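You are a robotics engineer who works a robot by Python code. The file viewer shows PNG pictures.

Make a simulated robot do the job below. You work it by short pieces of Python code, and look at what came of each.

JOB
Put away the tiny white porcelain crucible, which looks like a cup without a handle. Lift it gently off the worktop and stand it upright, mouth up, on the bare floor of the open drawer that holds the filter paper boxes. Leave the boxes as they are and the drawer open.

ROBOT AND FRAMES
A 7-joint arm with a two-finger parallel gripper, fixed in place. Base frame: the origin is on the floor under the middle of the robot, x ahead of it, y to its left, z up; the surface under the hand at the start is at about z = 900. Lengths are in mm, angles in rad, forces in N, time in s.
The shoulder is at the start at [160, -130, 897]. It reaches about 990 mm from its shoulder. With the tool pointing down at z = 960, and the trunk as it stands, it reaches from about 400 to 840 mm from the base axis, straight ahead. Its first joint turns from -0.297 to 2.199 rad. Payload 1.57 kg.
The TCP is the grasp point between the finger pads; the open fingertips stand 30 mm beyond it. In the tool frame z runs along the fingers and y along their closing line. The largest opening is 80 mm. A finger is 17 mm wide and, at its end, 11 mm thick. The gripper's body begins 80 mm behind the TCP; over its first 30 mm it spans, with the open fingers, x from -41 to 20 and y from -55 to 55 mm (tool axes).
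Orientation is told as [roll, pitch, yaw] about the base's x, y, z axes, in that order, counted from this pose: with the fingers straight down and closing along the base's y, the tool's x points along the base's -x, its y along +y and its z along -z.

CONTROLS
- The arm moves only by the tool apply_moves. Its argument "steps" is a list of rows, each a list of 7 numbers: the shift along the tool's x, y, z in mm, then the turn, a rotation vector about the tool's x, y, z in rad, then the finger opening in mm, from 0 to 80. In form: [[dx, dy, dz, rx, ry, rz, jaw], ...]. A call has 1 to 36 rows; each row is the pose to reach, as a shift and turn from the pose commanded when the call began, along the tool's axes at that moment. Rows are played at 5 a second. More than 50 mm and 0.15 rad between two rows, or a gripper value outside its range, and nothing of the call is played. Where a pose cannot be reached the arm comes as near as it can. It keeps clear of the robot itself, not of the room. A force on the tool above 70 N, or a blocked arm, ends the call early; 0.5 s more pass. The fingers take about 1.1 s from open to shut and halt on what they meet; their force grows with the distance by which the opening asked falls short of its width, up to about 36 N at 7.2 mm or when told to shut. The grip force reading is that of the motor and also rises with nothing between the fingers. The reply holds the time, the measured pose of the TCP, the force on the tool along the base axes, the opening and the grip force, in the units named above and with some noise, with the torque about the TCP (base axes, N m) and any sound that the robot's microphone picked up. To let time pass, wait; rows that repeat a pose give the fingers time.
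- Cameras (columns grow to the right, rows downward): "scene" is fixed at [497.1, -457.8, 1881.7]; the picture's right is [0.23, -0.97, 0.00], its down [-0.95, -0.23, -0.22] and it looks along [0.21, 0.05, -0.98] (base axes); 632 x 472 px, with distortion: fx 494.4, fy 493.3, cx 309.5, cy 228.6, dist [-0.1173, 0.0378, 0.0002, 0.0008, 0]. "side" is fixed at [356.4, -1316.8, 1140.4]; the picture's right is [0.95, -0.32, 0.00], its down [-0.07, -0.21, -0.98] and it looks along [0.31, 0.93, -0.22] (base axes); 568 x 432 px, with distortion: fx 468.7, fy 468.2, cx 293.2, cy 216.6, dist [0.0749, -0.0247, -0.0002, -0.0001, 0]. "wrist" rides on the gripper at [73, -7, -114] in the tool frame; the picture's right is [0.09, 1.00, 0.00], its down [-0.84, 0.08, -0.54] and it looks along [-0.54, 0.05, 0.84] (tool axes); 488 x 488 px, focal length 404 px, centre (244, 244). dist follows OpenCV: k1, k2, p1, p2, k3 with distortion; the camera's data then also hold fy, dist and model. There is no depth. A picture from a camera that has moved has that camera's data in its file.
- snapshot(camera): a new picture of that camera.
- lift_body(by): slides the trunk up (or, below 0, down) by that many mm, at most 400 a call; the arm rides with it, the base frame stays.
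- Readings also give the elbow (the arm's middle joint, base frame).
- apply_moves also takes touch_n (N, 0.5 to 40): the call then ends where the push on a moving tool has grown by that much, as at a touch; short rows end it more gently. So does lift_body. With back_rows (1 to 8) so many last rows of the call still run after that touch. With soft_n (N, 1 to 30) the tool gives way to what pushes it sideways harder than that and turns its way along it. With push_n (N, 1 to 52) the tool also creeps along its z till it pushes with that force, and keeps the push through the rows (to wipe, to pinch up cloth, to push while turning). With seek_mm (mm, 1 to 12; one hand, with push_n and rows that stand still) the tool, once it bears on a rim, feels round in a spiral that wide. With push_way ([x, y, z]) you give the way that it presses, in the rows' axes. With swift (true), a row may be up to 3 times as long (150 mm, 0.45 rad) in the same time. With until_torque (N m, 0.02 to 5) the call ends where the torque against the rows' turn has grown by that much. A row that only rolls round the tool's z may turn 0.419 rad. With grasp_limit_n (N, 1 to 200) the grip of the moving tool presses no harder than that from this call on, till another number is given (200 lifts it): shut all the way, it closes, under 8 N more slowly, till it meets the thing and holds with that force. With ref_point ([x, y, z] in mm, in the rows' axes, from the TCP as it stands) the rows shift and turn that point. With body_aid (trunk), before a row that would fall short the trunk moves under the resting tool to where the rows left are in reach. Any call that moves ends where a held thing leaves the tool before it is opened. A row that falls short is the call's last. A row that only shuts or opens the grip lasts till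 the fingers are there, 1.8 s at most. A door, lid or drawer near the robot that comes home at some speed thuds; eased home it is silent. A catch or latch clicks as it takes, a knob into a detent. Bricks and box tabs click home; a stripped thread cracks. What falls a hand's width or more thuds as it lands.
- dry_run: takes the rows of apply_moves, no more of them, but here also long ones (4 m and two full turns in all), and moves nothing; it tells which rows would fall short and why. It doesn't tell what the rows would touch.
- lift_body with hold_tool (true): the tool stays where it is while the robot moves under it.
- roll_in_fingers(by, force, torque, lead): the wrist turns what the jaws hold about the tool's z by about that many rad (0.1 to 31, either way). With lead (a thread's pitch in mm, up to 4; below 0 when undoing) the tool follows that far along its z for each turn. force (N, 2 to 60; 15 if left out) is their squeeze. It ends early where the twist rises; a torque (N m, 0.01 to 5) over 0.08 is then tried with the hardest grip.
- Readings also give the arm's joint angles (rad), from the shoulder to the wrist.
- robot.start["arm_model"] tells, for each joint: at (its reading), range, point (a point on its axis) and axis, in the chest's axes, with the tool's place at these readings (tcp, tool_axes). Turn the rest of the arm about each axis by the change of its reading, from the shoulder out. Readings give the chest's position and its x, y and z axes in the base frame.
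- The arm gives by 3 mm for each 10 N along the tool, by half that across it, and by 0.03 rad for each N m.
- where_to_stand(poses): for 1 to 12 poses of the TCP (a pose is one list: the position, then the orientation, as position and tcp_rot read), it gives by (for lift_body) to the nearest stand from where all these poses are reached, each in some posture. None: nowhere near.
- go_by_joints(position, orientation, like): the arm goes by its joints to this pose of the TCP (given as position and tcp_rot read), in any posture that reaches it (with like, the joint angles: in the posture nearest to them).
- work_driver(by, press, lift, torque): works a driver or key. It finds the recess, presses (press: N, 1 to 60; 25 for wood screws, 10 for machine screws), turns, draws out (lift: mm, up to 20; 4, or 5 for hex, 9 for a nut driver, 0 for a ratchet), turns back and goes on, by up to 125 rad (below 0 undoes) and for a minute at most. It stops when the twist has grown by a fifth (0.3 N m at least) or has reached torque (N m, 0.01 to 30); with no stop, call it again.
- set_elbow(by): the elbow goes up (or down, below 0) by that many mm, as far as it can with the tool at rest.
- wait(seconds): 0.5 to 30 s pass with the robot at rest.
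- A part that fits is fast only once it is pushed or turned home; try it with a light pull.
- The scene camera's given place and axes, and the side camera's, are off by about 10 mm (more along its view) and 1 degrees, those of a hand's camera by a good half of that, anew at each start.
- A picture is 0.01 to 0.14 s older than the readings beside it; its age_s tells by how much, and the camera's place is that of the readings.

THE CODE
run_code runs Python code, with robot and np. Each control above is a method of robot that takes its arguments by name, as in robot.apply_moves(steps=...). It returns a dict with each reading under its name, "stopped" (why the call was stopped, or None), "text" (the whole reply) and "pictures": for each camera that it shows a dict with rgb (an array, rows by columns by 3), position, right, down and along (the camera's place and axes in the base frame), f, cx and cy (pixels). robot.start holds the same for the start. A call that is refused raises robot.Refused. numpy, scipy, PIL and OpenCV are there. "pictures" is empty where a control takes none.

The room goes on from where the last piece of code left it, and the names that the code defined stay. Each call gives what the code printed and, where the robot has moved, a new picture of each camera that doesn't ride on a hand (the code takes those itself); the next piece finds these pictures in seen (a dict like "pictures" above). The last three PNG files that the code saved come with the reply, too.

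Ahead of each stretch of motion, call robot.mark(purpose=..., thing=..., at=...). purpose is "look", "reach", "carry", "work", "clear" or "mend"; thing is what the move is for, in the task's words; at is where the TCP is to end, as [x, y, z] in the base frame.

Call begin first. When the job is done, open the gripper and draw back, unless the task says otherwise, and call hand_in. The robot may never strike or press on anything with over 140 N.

Request:
begin()

```text
The code runs in /workdir/runs/start0.
clock: 0.0
position: [708.5, -35.6, 1171.0]
tcp_rot: [0.001, 0.002, 0.0]
contact_force: [0.3, 0.4, 0.6]
ft_torque: [0.01, -0.01, 0.0]
grip_width: 79.9
grasp_force: 0.0
joint angles: [-0.136, 0.55, 0.089, 0.618, -0.051, 1.976, 0.192]
elbow: [398.2, -93.9, 1216.1]
trunk travel left (down, up): [-472.0, 318.0]
chest position: [159.6, -0.6, 896.8]
chest axes: [[1.0, -0.0002, -0.0006], [0.0002, 1.0, -0.0003], [0.0006, 0.0003, 1.0]]
at 0 s; pictures: scene, side
```

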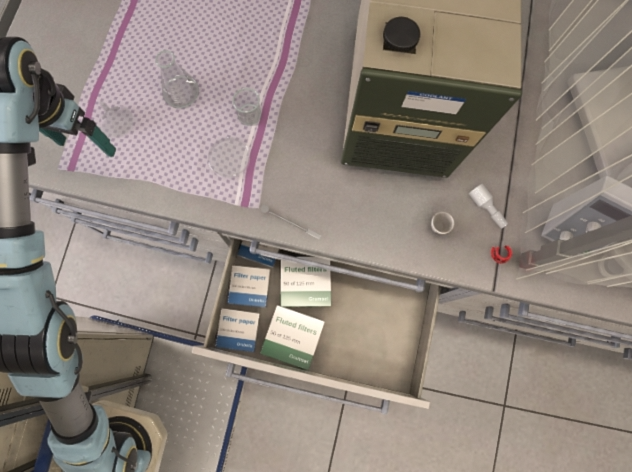

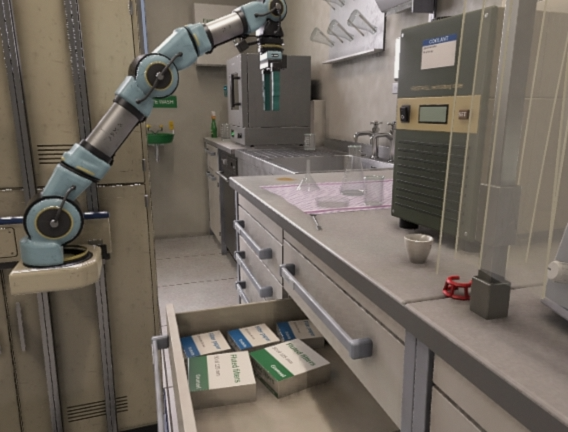

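```python
import cv2, numpy as np
from PIL import Image
S=robot.start
print({k:v for k,v in S.items() if k!='pictures'})
for n,p in S['pictures'].items():
    print(n,{k:v for k,v in p.items() if k!='rgb'})
def crop(p,box,s,name):
    im=Image.fromarray(p['rgb']).crop(box); im=im.resize((im.width*s,im.height*s),Image.BICUBIC); im.save(name)
P=S['pictures']
crop(P['scene'],(400,170,540,290),7,'a.png')
crop(P['side'],(380,210,520,330),7,'b.png')
crop(P['scene'],(180,210,480,430),4,'c.png')
```

```text
{'stopped': None, 'text': 'clock: 0.0\nposition: [708.5, -35.6, 1171.0]\ntcp_rot: [0.001, 0.002, 0.0]\ncontact_force: [0.3, 0.4, 0.6]\nft_torque: [0.01, -0.01, 0.0]\ngrip_width: 79.9\ngrasp_force: 0.0\njoint angles: [-0.136, 0.55, 0.089, 0.618, -0.051, 1.976, 0.192]\nelbow: [398.2, -93.9, 1216.1]\ntrunk travel left (down, up): [-472.0, 318.0]\nchest position: [159.6, -0.6, 896.8]\nchest axes: [[1.0, -0.0002, -0.0006], [0.0002, 1.0, -0.0003], [0.0006, 0.0003, 1.0]]', 'clock': 0.0, 'position': [708.5, -35.6, 1171.0], 'tcp_rot': [0.001, 0.002, 0.0], 'contact_force': [0.3, 0.4, 0.6], 'ft_torque': [0.01, -0.01, 0.0], 'grip_width': 79.9, 'grasp_force': 0.0, 'joint angles': [-0.136, 0.55, 0.089, 0.618, -0.051, 1.976, 0.192], 'elbow': [398.2, -93.9, 1216.1], 'trunk travel left (down, up)': [-472.0, 318.0], 'chest position': [159.6, -0.6, 896.8], 'chest axes': [[1.0, -0.0002, -0.0006], [0.0002, 1.0, -0.0003], [0.0006, 0.0003, 1.0]], 'arm_model': {'at': [-0.13631, 0.54995, 0.08831, 0.61732, -0.05044, 1.97536, 0.19216], 'range': [[-0.2618, 2.16421], [-0.31416, 2.70526], [-2.56563, 2.56563], [0.03491, 2.56563], [-2.86234, 2.86234], [-2.00713, 2.00713], [-3.00197, 3.00197]], 'point': [[-0.5, -130.2, -99.5], [-0.5, -130.3, 0.5], [62.0, -121.7, 103.5], [240.3, -93.8, 323.7], [328.7, -78.7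, 404.6], [547.8, -36.1, 500.4], [547.8, -36.1, 430.4]], 'axis': [[0.0006, 0.0003, -1.0], [-0.1359, 0.9907, 0.0002], [0.5174, 0.0708, 0.8528], [-0.2099, 0.9766, 0.0463], [0.9021, 0.1752, 0.3943], [-0.1906, 0.9817, 0.0], [0.0008, 0.0001, -1.0]], 'slides': [False, False, False, False, False, False, False], 'tcp': [548.0, -36.1, 275.4], 'tool_axes': [[-1.0, 0.0004, -0.0008], [0.0004, 1.0, 0.0001], [0.0008, 0.0001, -1.0]]}}
scene {'position': array([ 497.1, -457.8, 1881.7]), 'right': array([ 0.2346, -0.9721,  0.    ]), 'down': array([-0.948 , -0.2288, -0.221 ]), 'along': array([ 0.2149,  0.0519, -0.9753]), 'f': 494.4, 'cx': 309.5, 'cy': 228.6, 'fy': 493.3, 'dist': array([-0.1173,  0.0378,  0.0002,  0.0008,  0.    ]), 'model': 'radial', 'age_s': 0.022}
wrist {'position': array([ 636.5,  -42.1, 1285.8]), 'right': array([-9.150e-02,  9.958e-01, -8.000e-04]), 'down': array([0.8368, 0.0773, 0.542 ]), 'along': array([ 0.5398,  0.0489, -0.8404]), 'f': 403.9, 'cx': 244.0, 'cy': 244.0, 'age_s': 0.035}
side {'position': array([  356.4, -1316.8,  1140.4]), 'right': array([ 0.9484, -0.317 ,  0.    ]), 'down': array([-0.0698, -0.2088, -0.9755]), 'along': array([ 0.3092,  0.9252, -0.2201]), 'f': 468.7, 'cx': 293.2, 'cy': 216.6, 'fy': 468.2, 'dist': array([ 0.0749, -0.0247, -0.0002, -0.0001,  0.    ]), 'model': 'radial', 'age_s': 0.018}
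at 0 s; pictures: a.png, b.png, c.png
```

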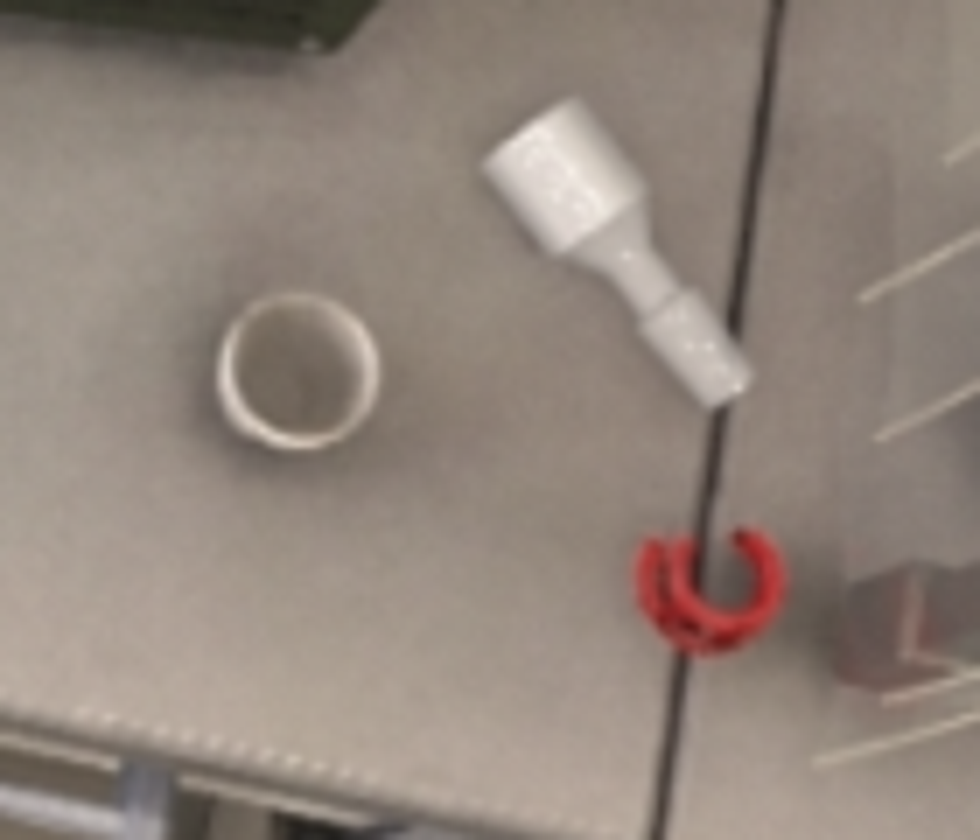

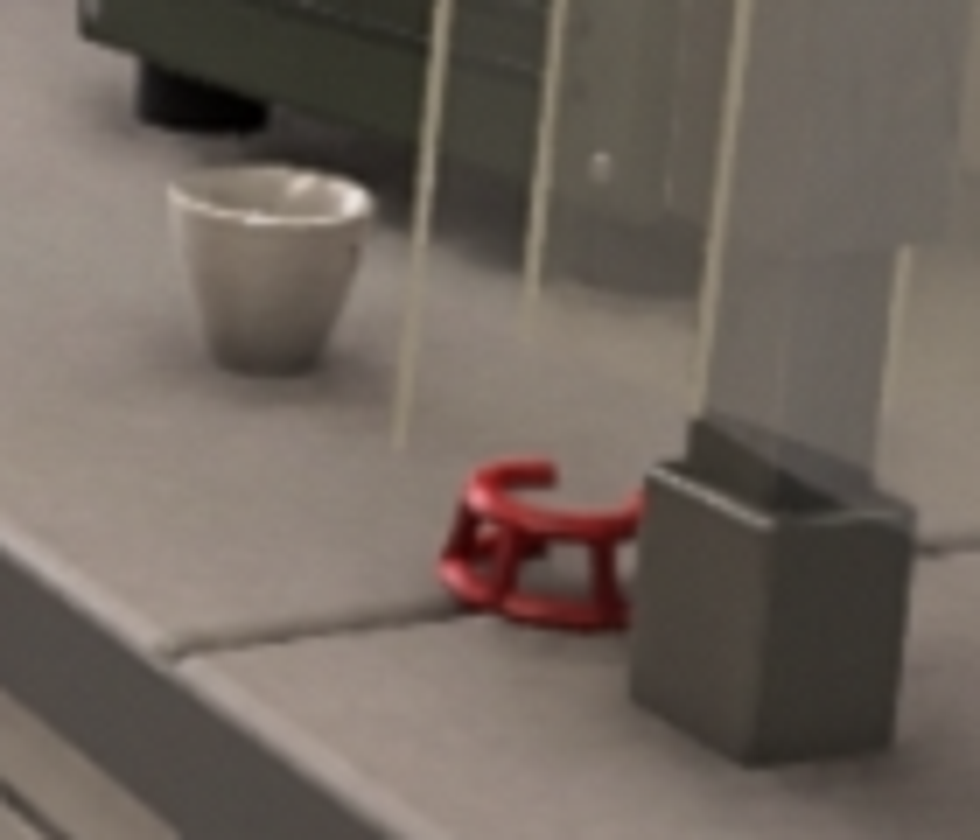

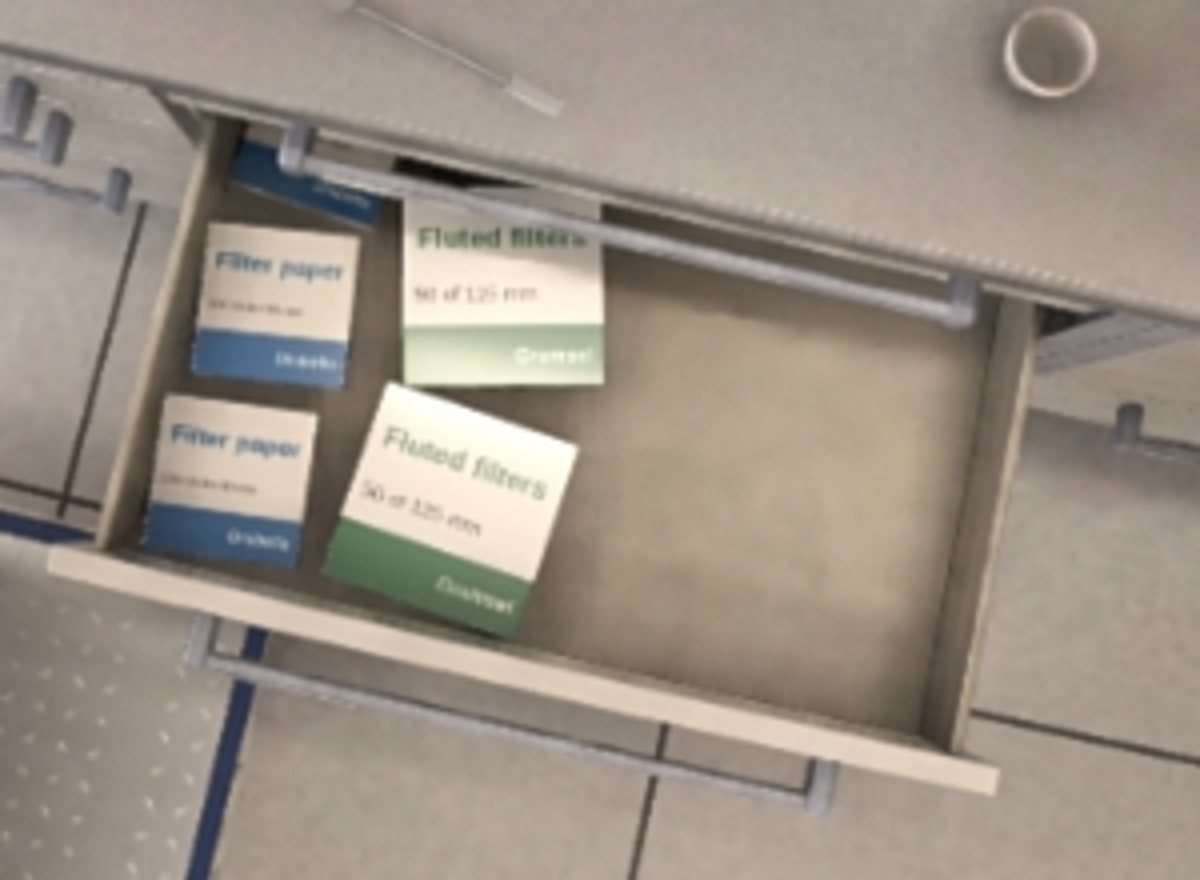

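```python
def Kof(p): return np.array([[p['f'],0,p['cx']],[0,p.get('fy',p['f']),p['cy']],[0,0,1.]])
def ray(p,u,v):
    d=np.array(p.get('dist',np.zeros(5)),float)
    x,y=cv2.undistortPoints(np.array([[[u,v]]],float),Kof(p),d)[0,0]
    r=x*np.array(p['right'])+y*np.array(p['down'])+np.array(p['along'])
    return np.array(p['position'],float),r/np.linalg.norm(r)
def onz(p,u,v,z):
    o,r=ray(p,u,v); return o+r*(z-o[2])/r[2]
def tri(*rs):
    A=np.zeros((3,3));b=np.zeros(3)
    for o,r in rs:
        M=np.eye(3)-np.outer(r,r);A+=M;b+=M@o
    x=np.linalg.solve(A,b)
    return x.round(1),[round(float(np.linalg.norm(np.cross(x-o,r))),1) for o,r in rs]
def proj(p,X):
    X=np.atleast_2d(np.array(X,float))-p['position']
    C=np.stack([X@p['right'],X@p['down'],X@p['along']],1)
    return cv2.projectPoints(C,np.zeros(3),np.zeros(3),Kof(p),np.array(p.get('dist',np.zeros(5)),float))[0][:,0]
sc,sd=P['scene'],P['side']
def z(box,s,x,y): return box[0]+(x+.5)/s-.5, box[1]+(y+.5)/s-.5
print('rim',tri(ray(sc,*z((400,170),7,298,370)),ray(sd,*z((380,210),7,271,197))))
print('base side on 900',onz(sd,*z((380,210),7,268,358),900))
for a in [(217,370),(381,370),(298,290),(298,451)]: print(onz(sc,*z((400,170),7,*a),940))
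print('seam at edge',tri(ray(sc,494,291),ray(sd,*z((380,210),7,170,655))))
crop(sd,(140,230,460,432),4,'a.png')
crop(sd,(0,0,568,432),2,'b.png')
crop(P['wrist'],(0,0,488,488),2,'c.png')
```

```text
rim (array([ 786.7, -664.4,  932.1]), [6.6, 6.6])
base side on 900 [ 783.53923954 -682.60285052  900.        ]
[ 772.75192922 -636.75085746  940.        ]
[ 783.81751005 -682.42585718  940.        ]
[ 801.27019116 -655.16862018  940.        ]
[ 755.11172849 -663.39190476  940.        ]
seam at edge (array([ 680.6, -802.9,  887.5]), [3.6, 3.6])
at 0 s; pictures: a.png, b.png, c.png
```

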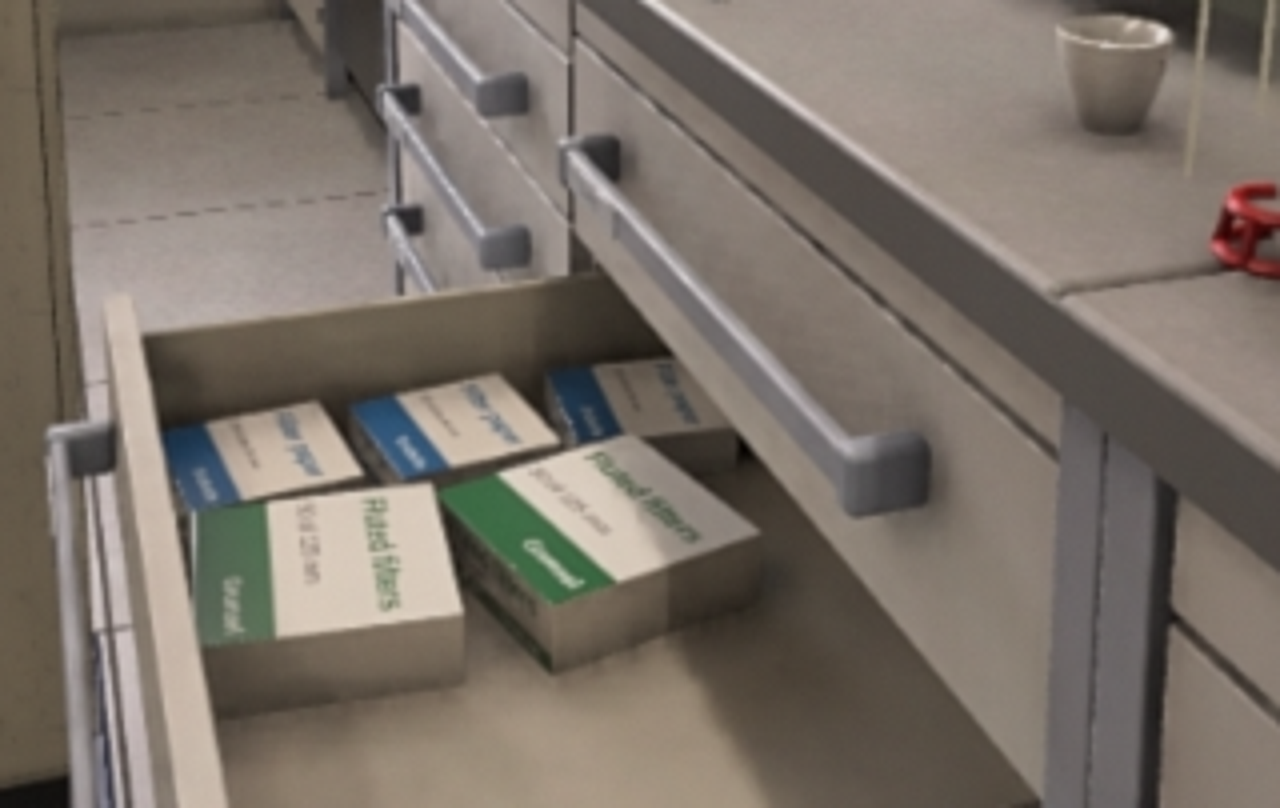

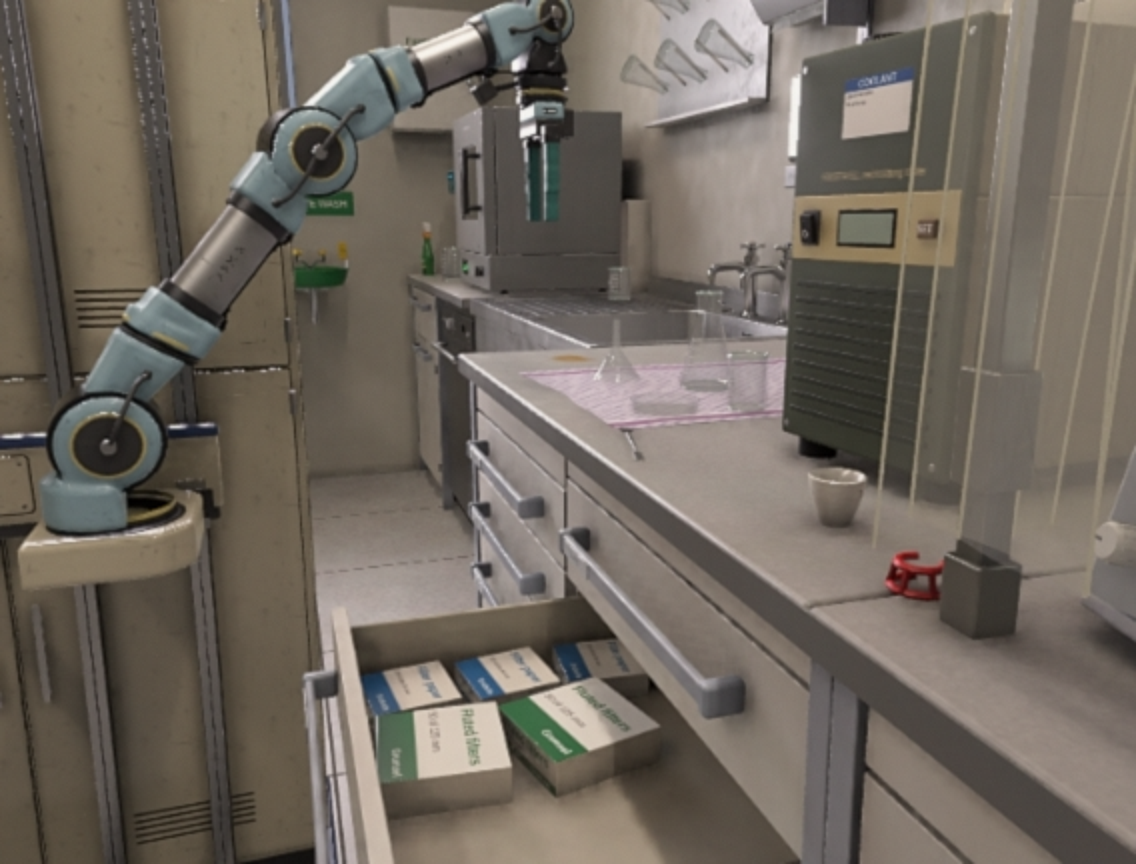

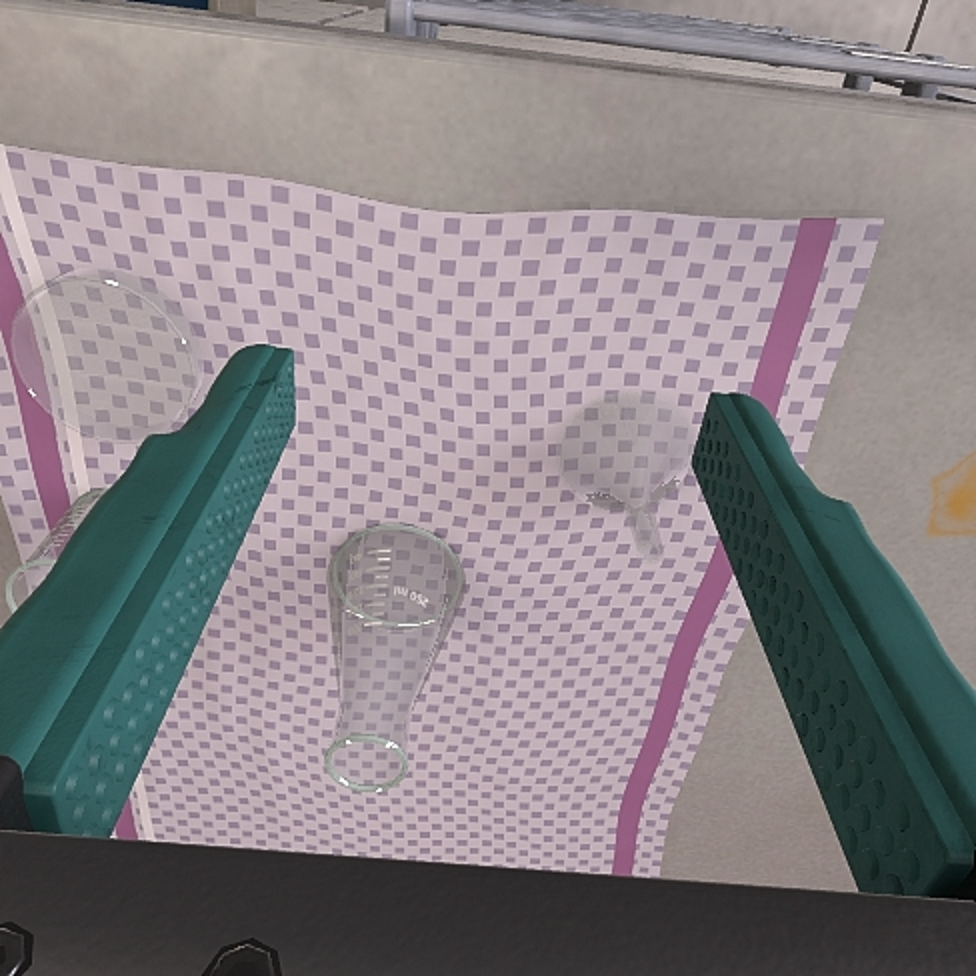

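```python
A=lambda x,y: ray(sc,*z((180,210),4,x,y)); B=lambda x,y: ray(sd,*z((140,230),4,x,y))
print('box1 corner',tri(A(578,447),B(463,615)))
print('box1 corner b',tri(A(389,382),B(432,483)))
print('box2 corner',tri(A(604,383),B(553,603)))
print('blue corner',tri(A(318,414),B(363,475)))
print('blue2 corner',tri(A(361,237),B(560,441)))
print('front far top',tri(A(52,560),B(116,297)))
print('handle upper near',tri(A(957,318),B(850,450)))
print('handle upper far',tri(A(290,165),B(568,145)))
for zz in (620,630,640,650): print(zz,onz(sd,*z((140,230),4,463,682),zz),onz(sd,*z((140,230),4,553,673),zz))
for n,a in dict(fl=(105,545),fr=(960,750),br=(1030,305),bl=(215,120),front_r=(998,768),front_r2=(994,795)).items(): print(n,onz(sc,*z((180,210),4,*a),730))
print('worktop edge',onz(sc,190,224,895),onz(sc,494,291,895))
print('cooler top L',tri(ray(sc,362,68),ray(sd,401,28)))
print('cooler top R',tri(ray(sc,523,89),ray(sd,492,6)))
print('cooler bot L',tri(ray(sc,342,164),ray(sd,391,214)))
print('cooler bot R',tri(ray(sc,447,177),ray(sd,470,240)))
print('shield foot',tri(ray(sc,530,258),ray(sd,491,279)))
print('clip',tri(ray(sc,502,253),ray(sd,460,281)))
print('fingers',tri(ray(sc,112,153),ray(sd,271,110)), proj(sc,[[708.5,-81,1141],[708.5,10,1141]]),proj(sd,[[708.5,-81,1141],[708.5,10,1141]]))
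for yaw in (0,-0.3,-0.6,-0.9):
    print(yaw,robot.where_to_stand(poses=[[785,-665,935,0,0,yaw],[785,-665,1020,0,0,yaw]])['text'])
    print(yaw,robot.where_to_stand(poses=[[785,-665,935,0,0,yaw],[785,-665,1000,0,0,yaw],[520,-630,1000,0,0,yaw],[520,-630,670,0,0,yaw]])['text'])
```

```text
box1 corner (array([ 552.8, -483.5,  604.2]), [1.9, 1.9])
box1 corner b (array([ 565.3, -356.6,  608.3]), [2.9, 2.9])
box2 corner (array([ 597. , -490.6,  606. ]), [2.7, 2.7])
blue corner (array([ 534.2, -316.2,  598.1]), [2.1, 2.1])
blue2 corner (array([ 653.3, -314.9,  598.7]), [3.2, 3.2])
front far top (array([ 408.3, -191. ,  675.7]), [1.6, 1.6])
handle upper near (array([ 668.2, -673.8,  768.4]), [4.8, 4.8])
handle upper far (array([ 665.4, -285.6,  775.1]), [5.9, 5.9])
620 [ 535.95004513 -560.54033677  620.        ] [ 577.00289332 -567.27191548  620.        ]
630 [ 532.49981367 -575.07261316  630.        ] [ 572.76379084 -581.67483794  630.        ]
640 [ 529.04958221 -589.60488954  640.        ] [ 568.52468835 -596.07776039  640.        ]
650 [ 525.59935075 -604.13716593  650.        ] [ 564.28558587 -610.48068285  650.        ]
fl [ 426.60138396 -230.31685786  730.        ]
fr [ 429.39210652 -729.5089265   730.        ]
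br [ 686.84792339 -720.09224488  730.        ]
bl [ 682.04532202 -226.42584737  730.        ]
front_r [ 424.40190351 -752.64063966  730.        ]
front_r2 [ 409.3517557  -753.39506319  730.        ]
worktop edge [ 666.09578972 -163.00091293  895.        ] [ 675.97545811 -798.45217412  895.        ]
cooler top L (array([ 863.8, -445.8, 1292.8]), [5.8, 5.8])
cooler top R (array([ 889.3, -665.9, 1289.7]), [5.3, 5.3])
cooler bot L (array([ 864. , -442.5,  920.8]), [6.8, 6.8])
cooler bot R (array([ 890.1, -661.7,  917.8]), [7.8, 7.8])
shield foot (array([ 761.3, -855.9,  928.7]), [11.0, 11.0])
clip (array([ 761.4, -803. ,  908. ]), [8.4, 8.4])
fingers (array([ 708. ,  -76.4, 1141.7]), [0.4, 0.4]) [[114.9449154  153.24130511]
 [ 64.87148831 141.98882837]] [[271.46778205 110.2728319 ]
 [262.67346505 110.27120765]]
0 by: None
0 by: None
-0.3 by: None
-0.3 by: None
-0.6 by: None
-0.6 by: None
-0.9 by: None
-0.9 by: None
at 0 s; pictures: scene, side
```

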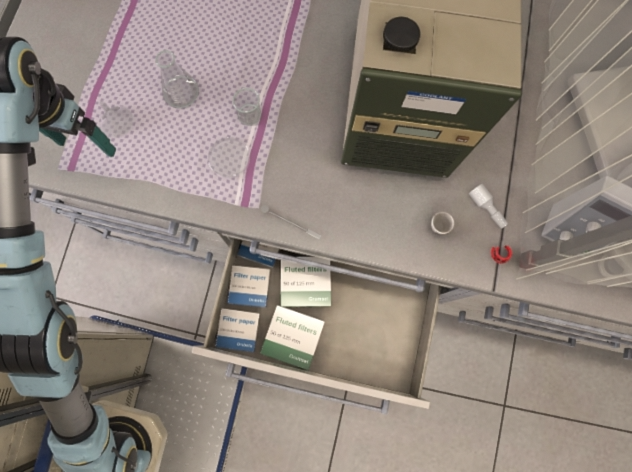

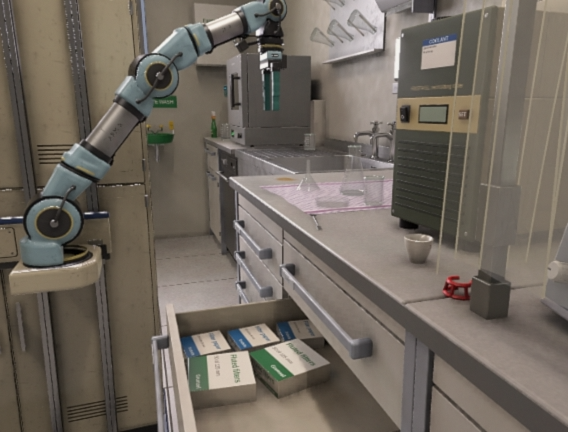

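```python
from scipy.spatial.transform import Rotation as Ro, Slerp
R0=np.diag([-1.,1,-1])
def RM(rpy): return Ro.from_euler('xyz',rpy).as_matrix()@R0
for lean in (0.4,0.45,0.5,0.55,0.6):
    zt=RM([0,-lean,-0.7])[:,2]; g=np.array([785,-665,942.])
    poses=[list(g)+[0,-lean,-0.7],list(g-110*zt)+[0,-lean,-0.7],list(g+[-3,3,30])+[0,-lean,-0.7]]
    print(lean,robot.where_to_stand(poses=poses)['text'],robot.where_to_stand(poses=poses+[[545,-625,990,0,-lean,-1.1],[545,-625,610,0,-lean,-1.1]])['text'])
cmd={'p':np.array(S['position']),'R':RM(S['tcp_rot'])}
def rows_of(poses,jaws):
    out=[]
    for (p,R),j in zip(poses,jaws):
        out.append([float(v) for v in list(cmd['R'].T@(p-cmd['p']))+list(Ro.from_matrix(cmd['R'].T@R).as_rotvec())+[j]])
    return out
def line(p1,R1,n,ease=True):
    sl=Slerp([0,1],Ro.from_matrix([cmd['R'],R1])); t=np.arange(1,n+1)/n
    if ease: t=t*t*(3-2*t)
    return [(cmd['p']+(p1-cmd['p'])*s,sl(s).as_matrix()) for s in t]
Rg=RM([0,-0.58,-0.7]); g=np.array([785,-665,940.])
ps=line(g-100*Rg[:,2],Rg,21)
print(ps[-1][0])
print(robot.dry_run(steps=rows_of(ps+[(g,Rg),(g+[-3,3,30],Rg),(np.array([545,-625,990]),RM([0,-.58,-1.1])),(np.array([545,-625,800]),RM([0,-.58,-1.1])),(np.array([545,-625,605]),RM([0,-.58,-1.1]))],[80]*30))['text'])
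```

```text
0.4 by: None by: None
0.45 by: None by: None
0.5 by: 300.0 by: 200.0
0.55 by: 300.0 by: 200.0
0.6 by: 200.0 by: 200.0
[ 743.08481735 -629.69532869 1023.64626499]
every row is in reach
at 0 s; pictures: scene, side
```

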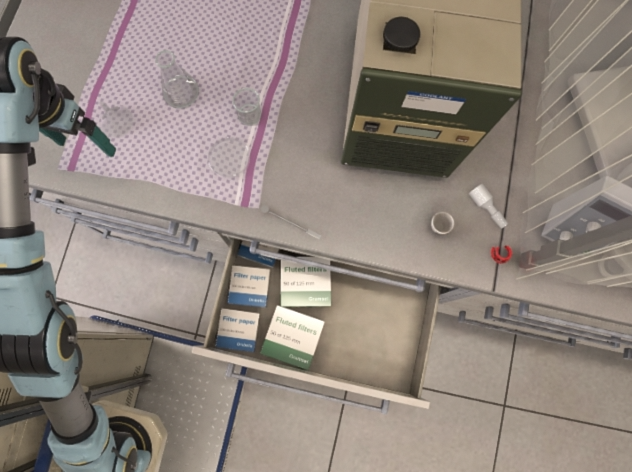

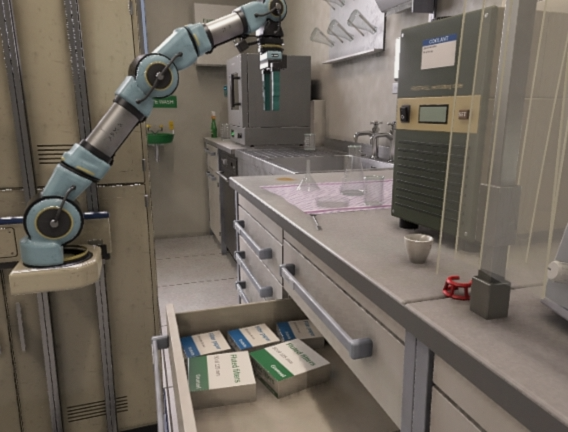

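```python
M=S['arm_model']; q0=np.array(M['at']); PT=np.array(M['point']); AX=np.array(M['axis']); AX/=np.linalg.norm(AX,axis=1)[:,None]
ch=np.array(S['chest position'])
def fk(q,lift=0):
    R=np.eye(3);t=ch+[0,0,lift];pts=[];axs=[]
    for i in range(7):
        pts.append(R@PT[i]+t);axs.append(R@AX[i])
        Ri=Ro.from_rotvec(AX[i]*(q[i]-q0[i])).as_matrix()
        t=t+R@(PT[i]-Ri@PT[i]);R=R@Ri
    return R@np.array(M['tcp'])+t,R@np.array(M['tool_axes']).T,np.array(pts),np.array(axs)
def ik(q,p,R,lift=0):
    q=q.copy()
    for _ in range(200):
        x,Rx,pts,axs=fk(q,lift)
        e=np.r_[(p-x)/300,Ro.from_matrix(R@Rx.T).as_rotvec()]
        if np.linalg.norm(e)<1e-4:break
        J=np.c_[np.cross(axs,x-pts)/300,axs].T
        dq=J.T@np.linalg.solve(J@J.T+1e-3*np.eye(6),e); q+=dq*min(1,.05/np.abs(dq).max())
    return q,np.linalg.norm(e)
np.set_printoptions(precision=2,suppress=True,linewidth=160)
for lift in (0,200):
  for yw in (-0.9,-1.25):
    print('lift',lift,'yaw',yw);q=q0.copy()
    Rg=RM([0,-0.6,-0.7]);Rp=RM([0,-.6,yw])
    for p,R in line(g-100*Rg[:,2],Rg,3,False)+[(g,Rg),(g+[-3,3,30],Rg),(np.array([545,-625,990]),Rp),(np.array([545,-625,800]),Rp),(np.array([545,-625,700]),Rp),(np.array([545,-625,610]),Rp)]:
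        q,e=ik(q,p,R,lift);pts=fk(q,lift)[2];print(p,q,round(e,3),pts[3].round(),pts[5].round())
for lean in (.5,.55,.6,.65):
  for ex in (0,10,20):
    Rg=RM([0,-lean,-0.7]);gg=g+ex*np.array([.76,-.65,0])
    print(lean,ex,robot.dry_run(steps=rows_of([(gg-100*Rg[:,2],Rg),(gg,Rg),(gg+[-3,3,30],Rg)],[80]*3))['text'])
```

```text
lift 0 yaw -0.9
[ 719.6  -233.27 1121.51] [ 0.14  0.35 -0.02  1.1  -0.05  1.49  0.06] 0.0 [ 334. -157. 1262.] [ 679. -213. 1342.]
[ 730.71 -430.95 1072.02] [ 0.39  0.42 -0.12  1.18  0.02  1.14 -0.04] 0.0 [ 342. -212. 1249.] [ 657. -383. 1279.]
[ 741.81 -628.62 1022.53] [ 0.63  0.67 -0.16  0.96  0.14  0.92 -0.08] 0.0 [ 382. -302. 1188.] [ 645. -547. 1208.]
[ 785. -665.  940.] [ 0.65  0.89 -0.15  0.78  0.16  0.88 -0.07] 0.0 [ 423. -340. 1121.] [ 688. -583. 1126.]
[ 782. -662.  970.] [ 0.65  0.87 -0.15  0.73  0.15  0.95 -0.07] 0.0 [ 421. -338. 1126.] [ 685. -580. 1156.]
[ 545 -625  990] [ 0.73  0.3  -0.23  1.66  0.14  0.6  -0.12] 0.0 [ 269. -241. 1271.] [ 466. -525. 1176.]
[ 545 -625  800] [ 0.86  0.52 -0.06  1.9   0.27  0.13 -0.26] 0.0 [ 310. -310. 1227.] [ 466. -525.  986.]
[ 545 -625  700] [ 0.95  0.71  0.05  1.92  0.26 -0.09 -0.29] 0.0 [ 330. -367. 1178.] [ 466. -525.  886.]
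[ 545 -625  610] [ 1.    0.9   0.11  1.89  0.23 -0.25 -0.29] 0.0 [ 348. -414. 1116.] [ 466. -525.  796.]
lift 0 yaw -1.25
[ 719.6  -233.27 1121.51] [ 0.14  0.35 -0.02  1.1  -0.05  1.49  0.06] 0.0 [ 334. -157. 1262.] [ 679. -213. 1342.]
[ 730.71 -430.95 1072.02] [ 0.39  0.42 -0.12  1.18  0.02  1.14 -0.04] 0.0 [ 342. -212. 1249.] [ 657. -383. 1279.]
[ 741.81 -628.62 1022.53] [ 0.63  0.67 -0.16  0.96  0.14  0.92 -0.08] 0.0 [ 382. -302. 1188.] [ 645. -547. 1208.]
[ 785. -665.  940.] [ 0.65  0.89 -0.15  0.78  0.16  0.88 -0.07] 0.0 [ 423. -340. 1121.] [ 688. -583. 1126.]
[ 782. -662.  970.] [ 0.65  0.87 -0.15  0.73  0.15  0.95 -0.07] 0.0 [ 421. -338. 1126.] [ 685. -580. 1156.]
[ 545 -625  990] [ 0.42  0.35 -0.52  1.63 -0.07  0.65  0.42] 0.0 [ 306. -219. 1264.] [ 505. -504. 1176.]
[ 545 -625  800] [ 0.47  0.58 -0.46  1.87 -0.01  0.19  0.46] 0.0 [ 374. -260. 1215.] [ 505. -504.  986.]
[ 545 -625  700] [ 0.51  0.76 -0.41  1.89  0.02 -0.01  0.49] 0.0 [ 417. -294. 1163.] [ 505. -504.  886.]
[ 545 -625  610] [ 0.54  0.95 -0.37  1.86  0.05 -0.16  0.51] 0.0 [ 452. -323. 1101.] [ 505. -504.  796.]
lift 200 yaw -0.9
[ 719.6  -233.27 1121.51] [ 0.13  0.38 -0.04  1.62 -0.06  0.94  0.09] 0.0 [ 343. -156. 1457.] [ 679. -213. 1342.]
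[ 730.71 -430.95 1072.02] [ 0.39  0.51 -0.11  1.6   0.02  0.63 -0.03] 0.0 [ 372. -223. 1429.] [ 657. -383. 1279.]
[ 741.81 -628.62 1022.53] [ 0.66  0.78 -0.09  1.32  0.14  0.44 -0.11] 0.0 [ 404. -324. 1355.] [ 645. -547. 1208.]
[ 785. -665.  940.] [ 0.67  1.04 -0.08  1.06  0.15  0.45 -0.1 ] 0.0 [ 445. -361. 1269.] [ 688. -583. 1126.]
[ 782. -662.  970.] [ 0.66  0.99 -0.09  1.07  0.14  0.49 -0.1 ] 0.0 [ 438. -354. 1287.] [ 685. -580. 1156.]
[ 545 -625  990] [ 0.89  0.54 -0.03  1.9   0.18  0.1  -0.18] 0.0 [ 309. -318. 1423.] [ 466. -525. 1176.]
[ 545 -625  800] [ 0.97  0.92  0.08  1.88  0.14 -0.26 -0.19] 0.0 [ 356. -414. 1309.] [ 466. -525.  986.]
[ 545 -625  700] [ 0.98  1.15  0.09  1.77  0.12 -0.38 -0.19] 0.0 [ 375. -448. 1225.] [ 466. -525.  886.]
[ 545 -625  610] [ 0.99  1.37  0.1   1.61  0.09 -0.44 -0.19] 0.0 [ 384. -464. 1140.] [ 466. -525.  796.]
lift 200 yaw -1.25
[ 719.6  -233.27 1121.51] [ 0.13  0.38 -0.04  1.62 -0.06  0.94  0.09] 0.0 [ 343. -156. 1457.] [ 679. -213. 1342.]
[ 730.71 -430.95 1072.02] [ 0.39  0.51 -0.11  1.6   0.02  0.63 -0.03] 0.0 [ 372. -223. 1429.] [ 657. -383. 1279.]
[ 741.81 -628.62 1022.53] [ 0.66  0.78 -0.09  1.32  0.14  0.44 -0.11] 0.0 [ 404. -324. 1355.] [ 645. -547. 1208.]
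[ 785. -665.  940.] [ 0.67  1.04 -0.08  1.06  0.15  0.45 -0.1 ] 0.0 [ 445. -361. 1269.] [ 688. -583. 1126.]
[ 782. -662.  970.] [ 0.66  0.99 -0.09  1.07  0.14  0.49 -0.1 ] 0.0 [ 438. -354. 1287.] [ 685. -580. 1156.]
[ 545 -625  990] [ 0.43  0.61 -0.52  1.87  0.21  0.17  0.27] 0.0 [ 386. -257. 1407.] [ 505. -504. 1176.]
[ 545 -625  800] [ 0.58  0.96 -0.32  1.85  0.25 -0.18  0.3 ] 0.0 [ 446. -334. 1297.] [ 505. -504.  986.]
[ 545 -625  700] [ 0.61  1.19 -0.27  1.74  0.27 -0.29  0.32] 0.0 [ 469. -363. 1214.] [ 505. -504.  886.]
[ 545 -625  610] [ 0.63  1.4  -0.25  1.58  0.29 -0.34  0.34] 0.0 [ 480. -376. 1130.] [ 505. -504.  796.]
0.5 0 every row is in reach
0.5 10 would fall short: row 3 (row 3: the arm is stretched; short by 30.0 mm and 0.0 rad; the last pose is in reach with the trunk moved by 50.0 mm; with body_aid the robot looks for a place from which the rows are in reach)
0.5 20 would fall short: row 2, 3 (row 2: the arm is stretched; short by 56.0 mm and 0.0 rad; the last pose is in reach with the trunk moved by 50.0 mm; with body_aid the robot looks for a place from which the rows are in reach)
0.55 0 every row is in reach
0.55 10 every row is in reach
0.55 20 would fall short: row 3 (row 3: the arm is stretched; short by 25.0 mm and 0.0 rad; the last pose is in reach with the trunk moved by 50.0 mm; with body_aid the robot looks for a place from which the rows are in reach)
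0.6 0 every row is in reach
0.6 10 every row is in reach
0.6 20 every row is in reach
0.65 0 every row is in reach
0.65 10 every row is in reach
0.65 20 every row is in reach
at 0 s; pictures: scene, side
```

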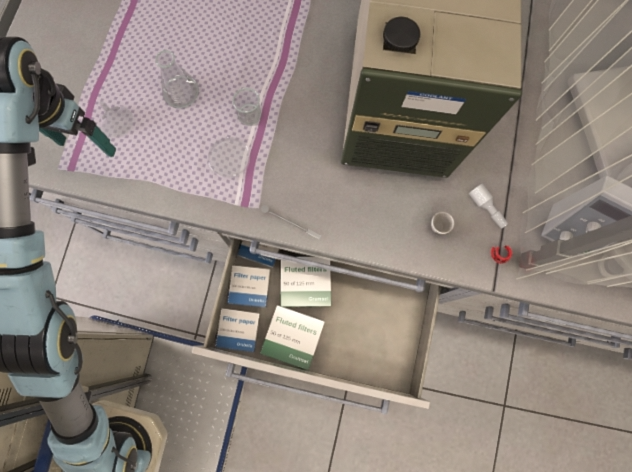

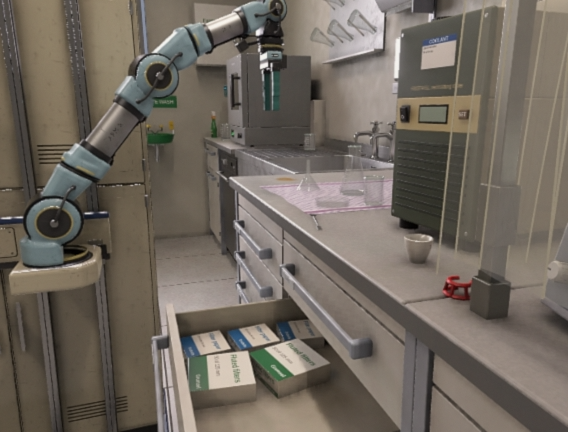

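```python
def play(poses,jaws,**kw):
    if np.isscalar(jaws): jaws=[jaws]*len(poses)
    r=robot.apply_moves(steps=rows_of(poses,jaws),**kw)
    print(r['text'])
    if r['stopped']: cmd['p']=np.array(r['position']);cmd['R']=RM(r['tcp_rot'])
    else: cmd['p'],cmd['R']=poses[-1]
    return r
Rg=RM([0,-0.58,-0.7])
robot.mark(purpose='reach',thing='white porcelain crucible',at=[785,-665,940])
r1=play(line(g-90*Rg[:,2],Rg,21),80)
w1=robot.snapshot(camera='wrist')['pictures']['wrist']
print({k:v for k,v in w1.items() if k!='rgb'})
crop(w1,(0,0,488,488),2,'a.png')
```

```text
clock: 5.3
position: [748.1, -633.4, 1015.0]
tcp_rot: [-0.004, -0.58, -0.692]
contact_force: [0.2, -0.6, -0.9]
ft_torque: [0.03, -0.03, -0.02]
grip_width: 79.9
grasp_force: 0.1
joint angles: [0.677, 0.707, -0.075, 0.901, 0.072, 0.956, -0.049]
elbow: [384.0, -316.5, 1179.9]
joints allow a turn about the tool's z of: [3.316, -3.316]
trunk travel left (down, up): [-472.0, 318.0]
chest position: [159.6, -1.1, 897.0]
chest axes: [[1.0, 0.0, -0.0005], [0.0, 1.0, 0.0003], [0.0005, -0.0003, 1.0]]
{'position': array([ 648.2, -558.5, 1071.8]), 'right': array([ 0.58,  0.81, -0.05]), 'down': array([ 0.36, -0.2 ,  0.91]), 'along': array([ 0.73, -0.55, -0.41]), 'f': 403.9, 'cx': 244.0, 'cy': 244.0, 'age_s': 0.042}
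at 5 s; pictures: scene, side, a.png
```

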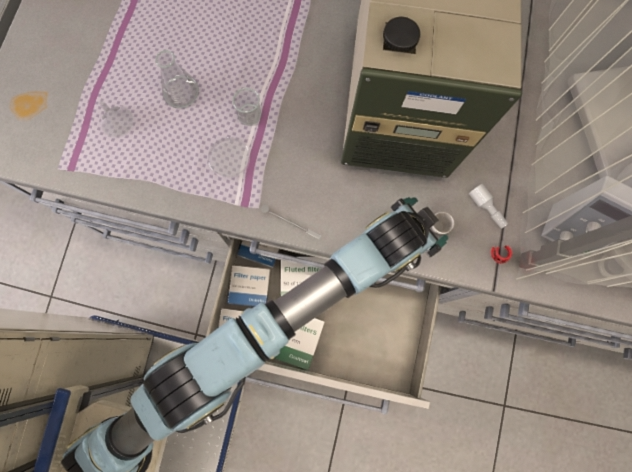

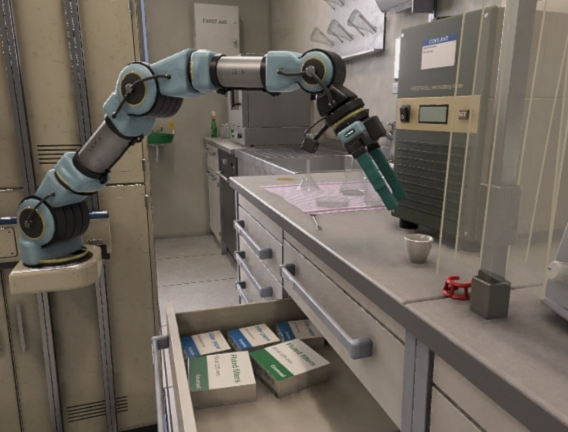

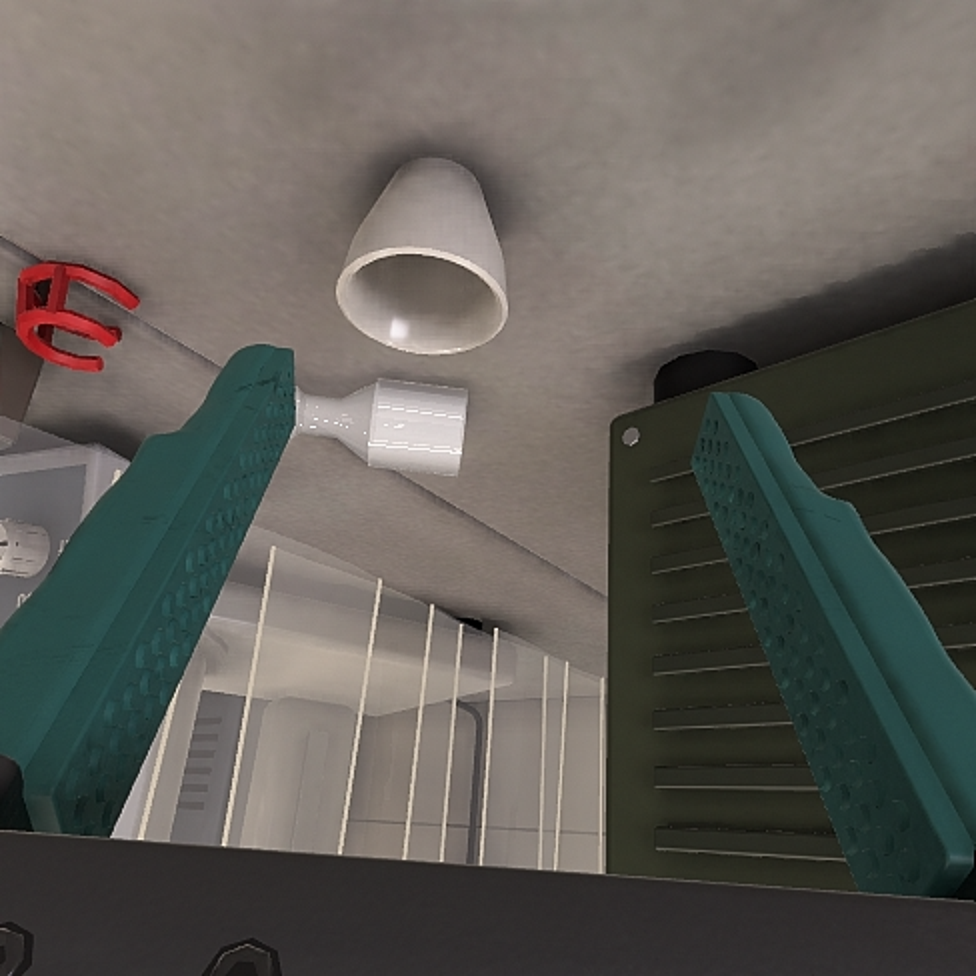

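```python
from scipy.optimize import least_squares
from PIL import ImageDraw
W=lambda x,y: z((0,0),2,x,y)
rim=[(336,293),(350,265),(380,251),(415,247),(455,254),(490,273),(508,303),(497,333),(470,349),(435,354),(395,347),(355,326)]
def fitrim(w,pts,zz):
    X=np.array([onz(w,*p,zz)[:2] for p in pts])
    s=least_squares(lambda c:np.linalg.norm(X-c[:2],axis=1)-c[2],np.r_[X.mean(0),20]);return s.x,np.abs(s.fun).max()
for zz in (930,935,940,945): print(zz,fitrim(w1,[W(*p) for p in rim],zz))
for zz in (890,895,900): print('base near',onz(w1,*W(436,157),zz))
Rm=RM(r1['tcp_rot']);pm=np.array(r1['position'])
im=Image.fromarray(w1['rgb']).resize((1464,1464),Image.BICUBIC);d=ImageDraw.Draw(im)
for sy in (-40,40):
  for sx in (-8.5,8.5):
    for zz in (30,0,-30,-60):
        u=(proj(w1,pm+Rm@[sx,sy,zz])[0]+.5)*3;d.ellipse([u[0]-3,u[1]-3,u[0]+3,u[1]+3],fill='red')
im.save('a.png')
print(Rm.T@(w1['position']-pm))
print('tri wrist/scene',tri(ray(w1,*W(422,303)),ray(sc,*z((400,170),7,298,370))))
print('tri wrist/side',tri(ray(w1,*W(422,303)),ray(sd,*z((380,210),7,271,197))))
im=Image.fromarray(seen['side']['rgb']).crop((290,100,460,280)).resize((1020,1080),Image.BICUBIC);d=ImageDraw.Draw(im)
for sy in (-45,45):
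    for zz in (30,0,-80):
        u=(proj(sd,pm+Rm@[0,sy,zz])[0]-[290,100]+.5)*6;d.ellipse([u[0]-3,u[1]-3,u[0]+3,u[1]+3],fill='red')
im.save('b.png')
```

```text
930 (array([ 788.15, -690.33,   24.62]), np.float64(0.33221750624123914))
935 (array([ 783.22, -685.68,   23.75]), np.float64(0.3205032076105532))
940 (array([ 778.28, -681.03,   22.88]), np.float64(0.30878890899029443))
945 (array([ 773.35, -676.38,   22.01]), np.float64(0.29707461031855686))
base near [ 775.52 -679.58  890.  ]
base near [ 772.02 -676.25  895.  ]
base near [ 768.52 -672.92  900.  ]
[  73.19   -6.54 -115.83]
tri wrist/scene (array([ 767.7, -661. ,  956. ]), [7.7, 7.7])
tri wrist/side (array([ 780.5, -683.2,  938.5]), [1.2, 1.2])
at 5 s; pictures: a.png, b.png
```

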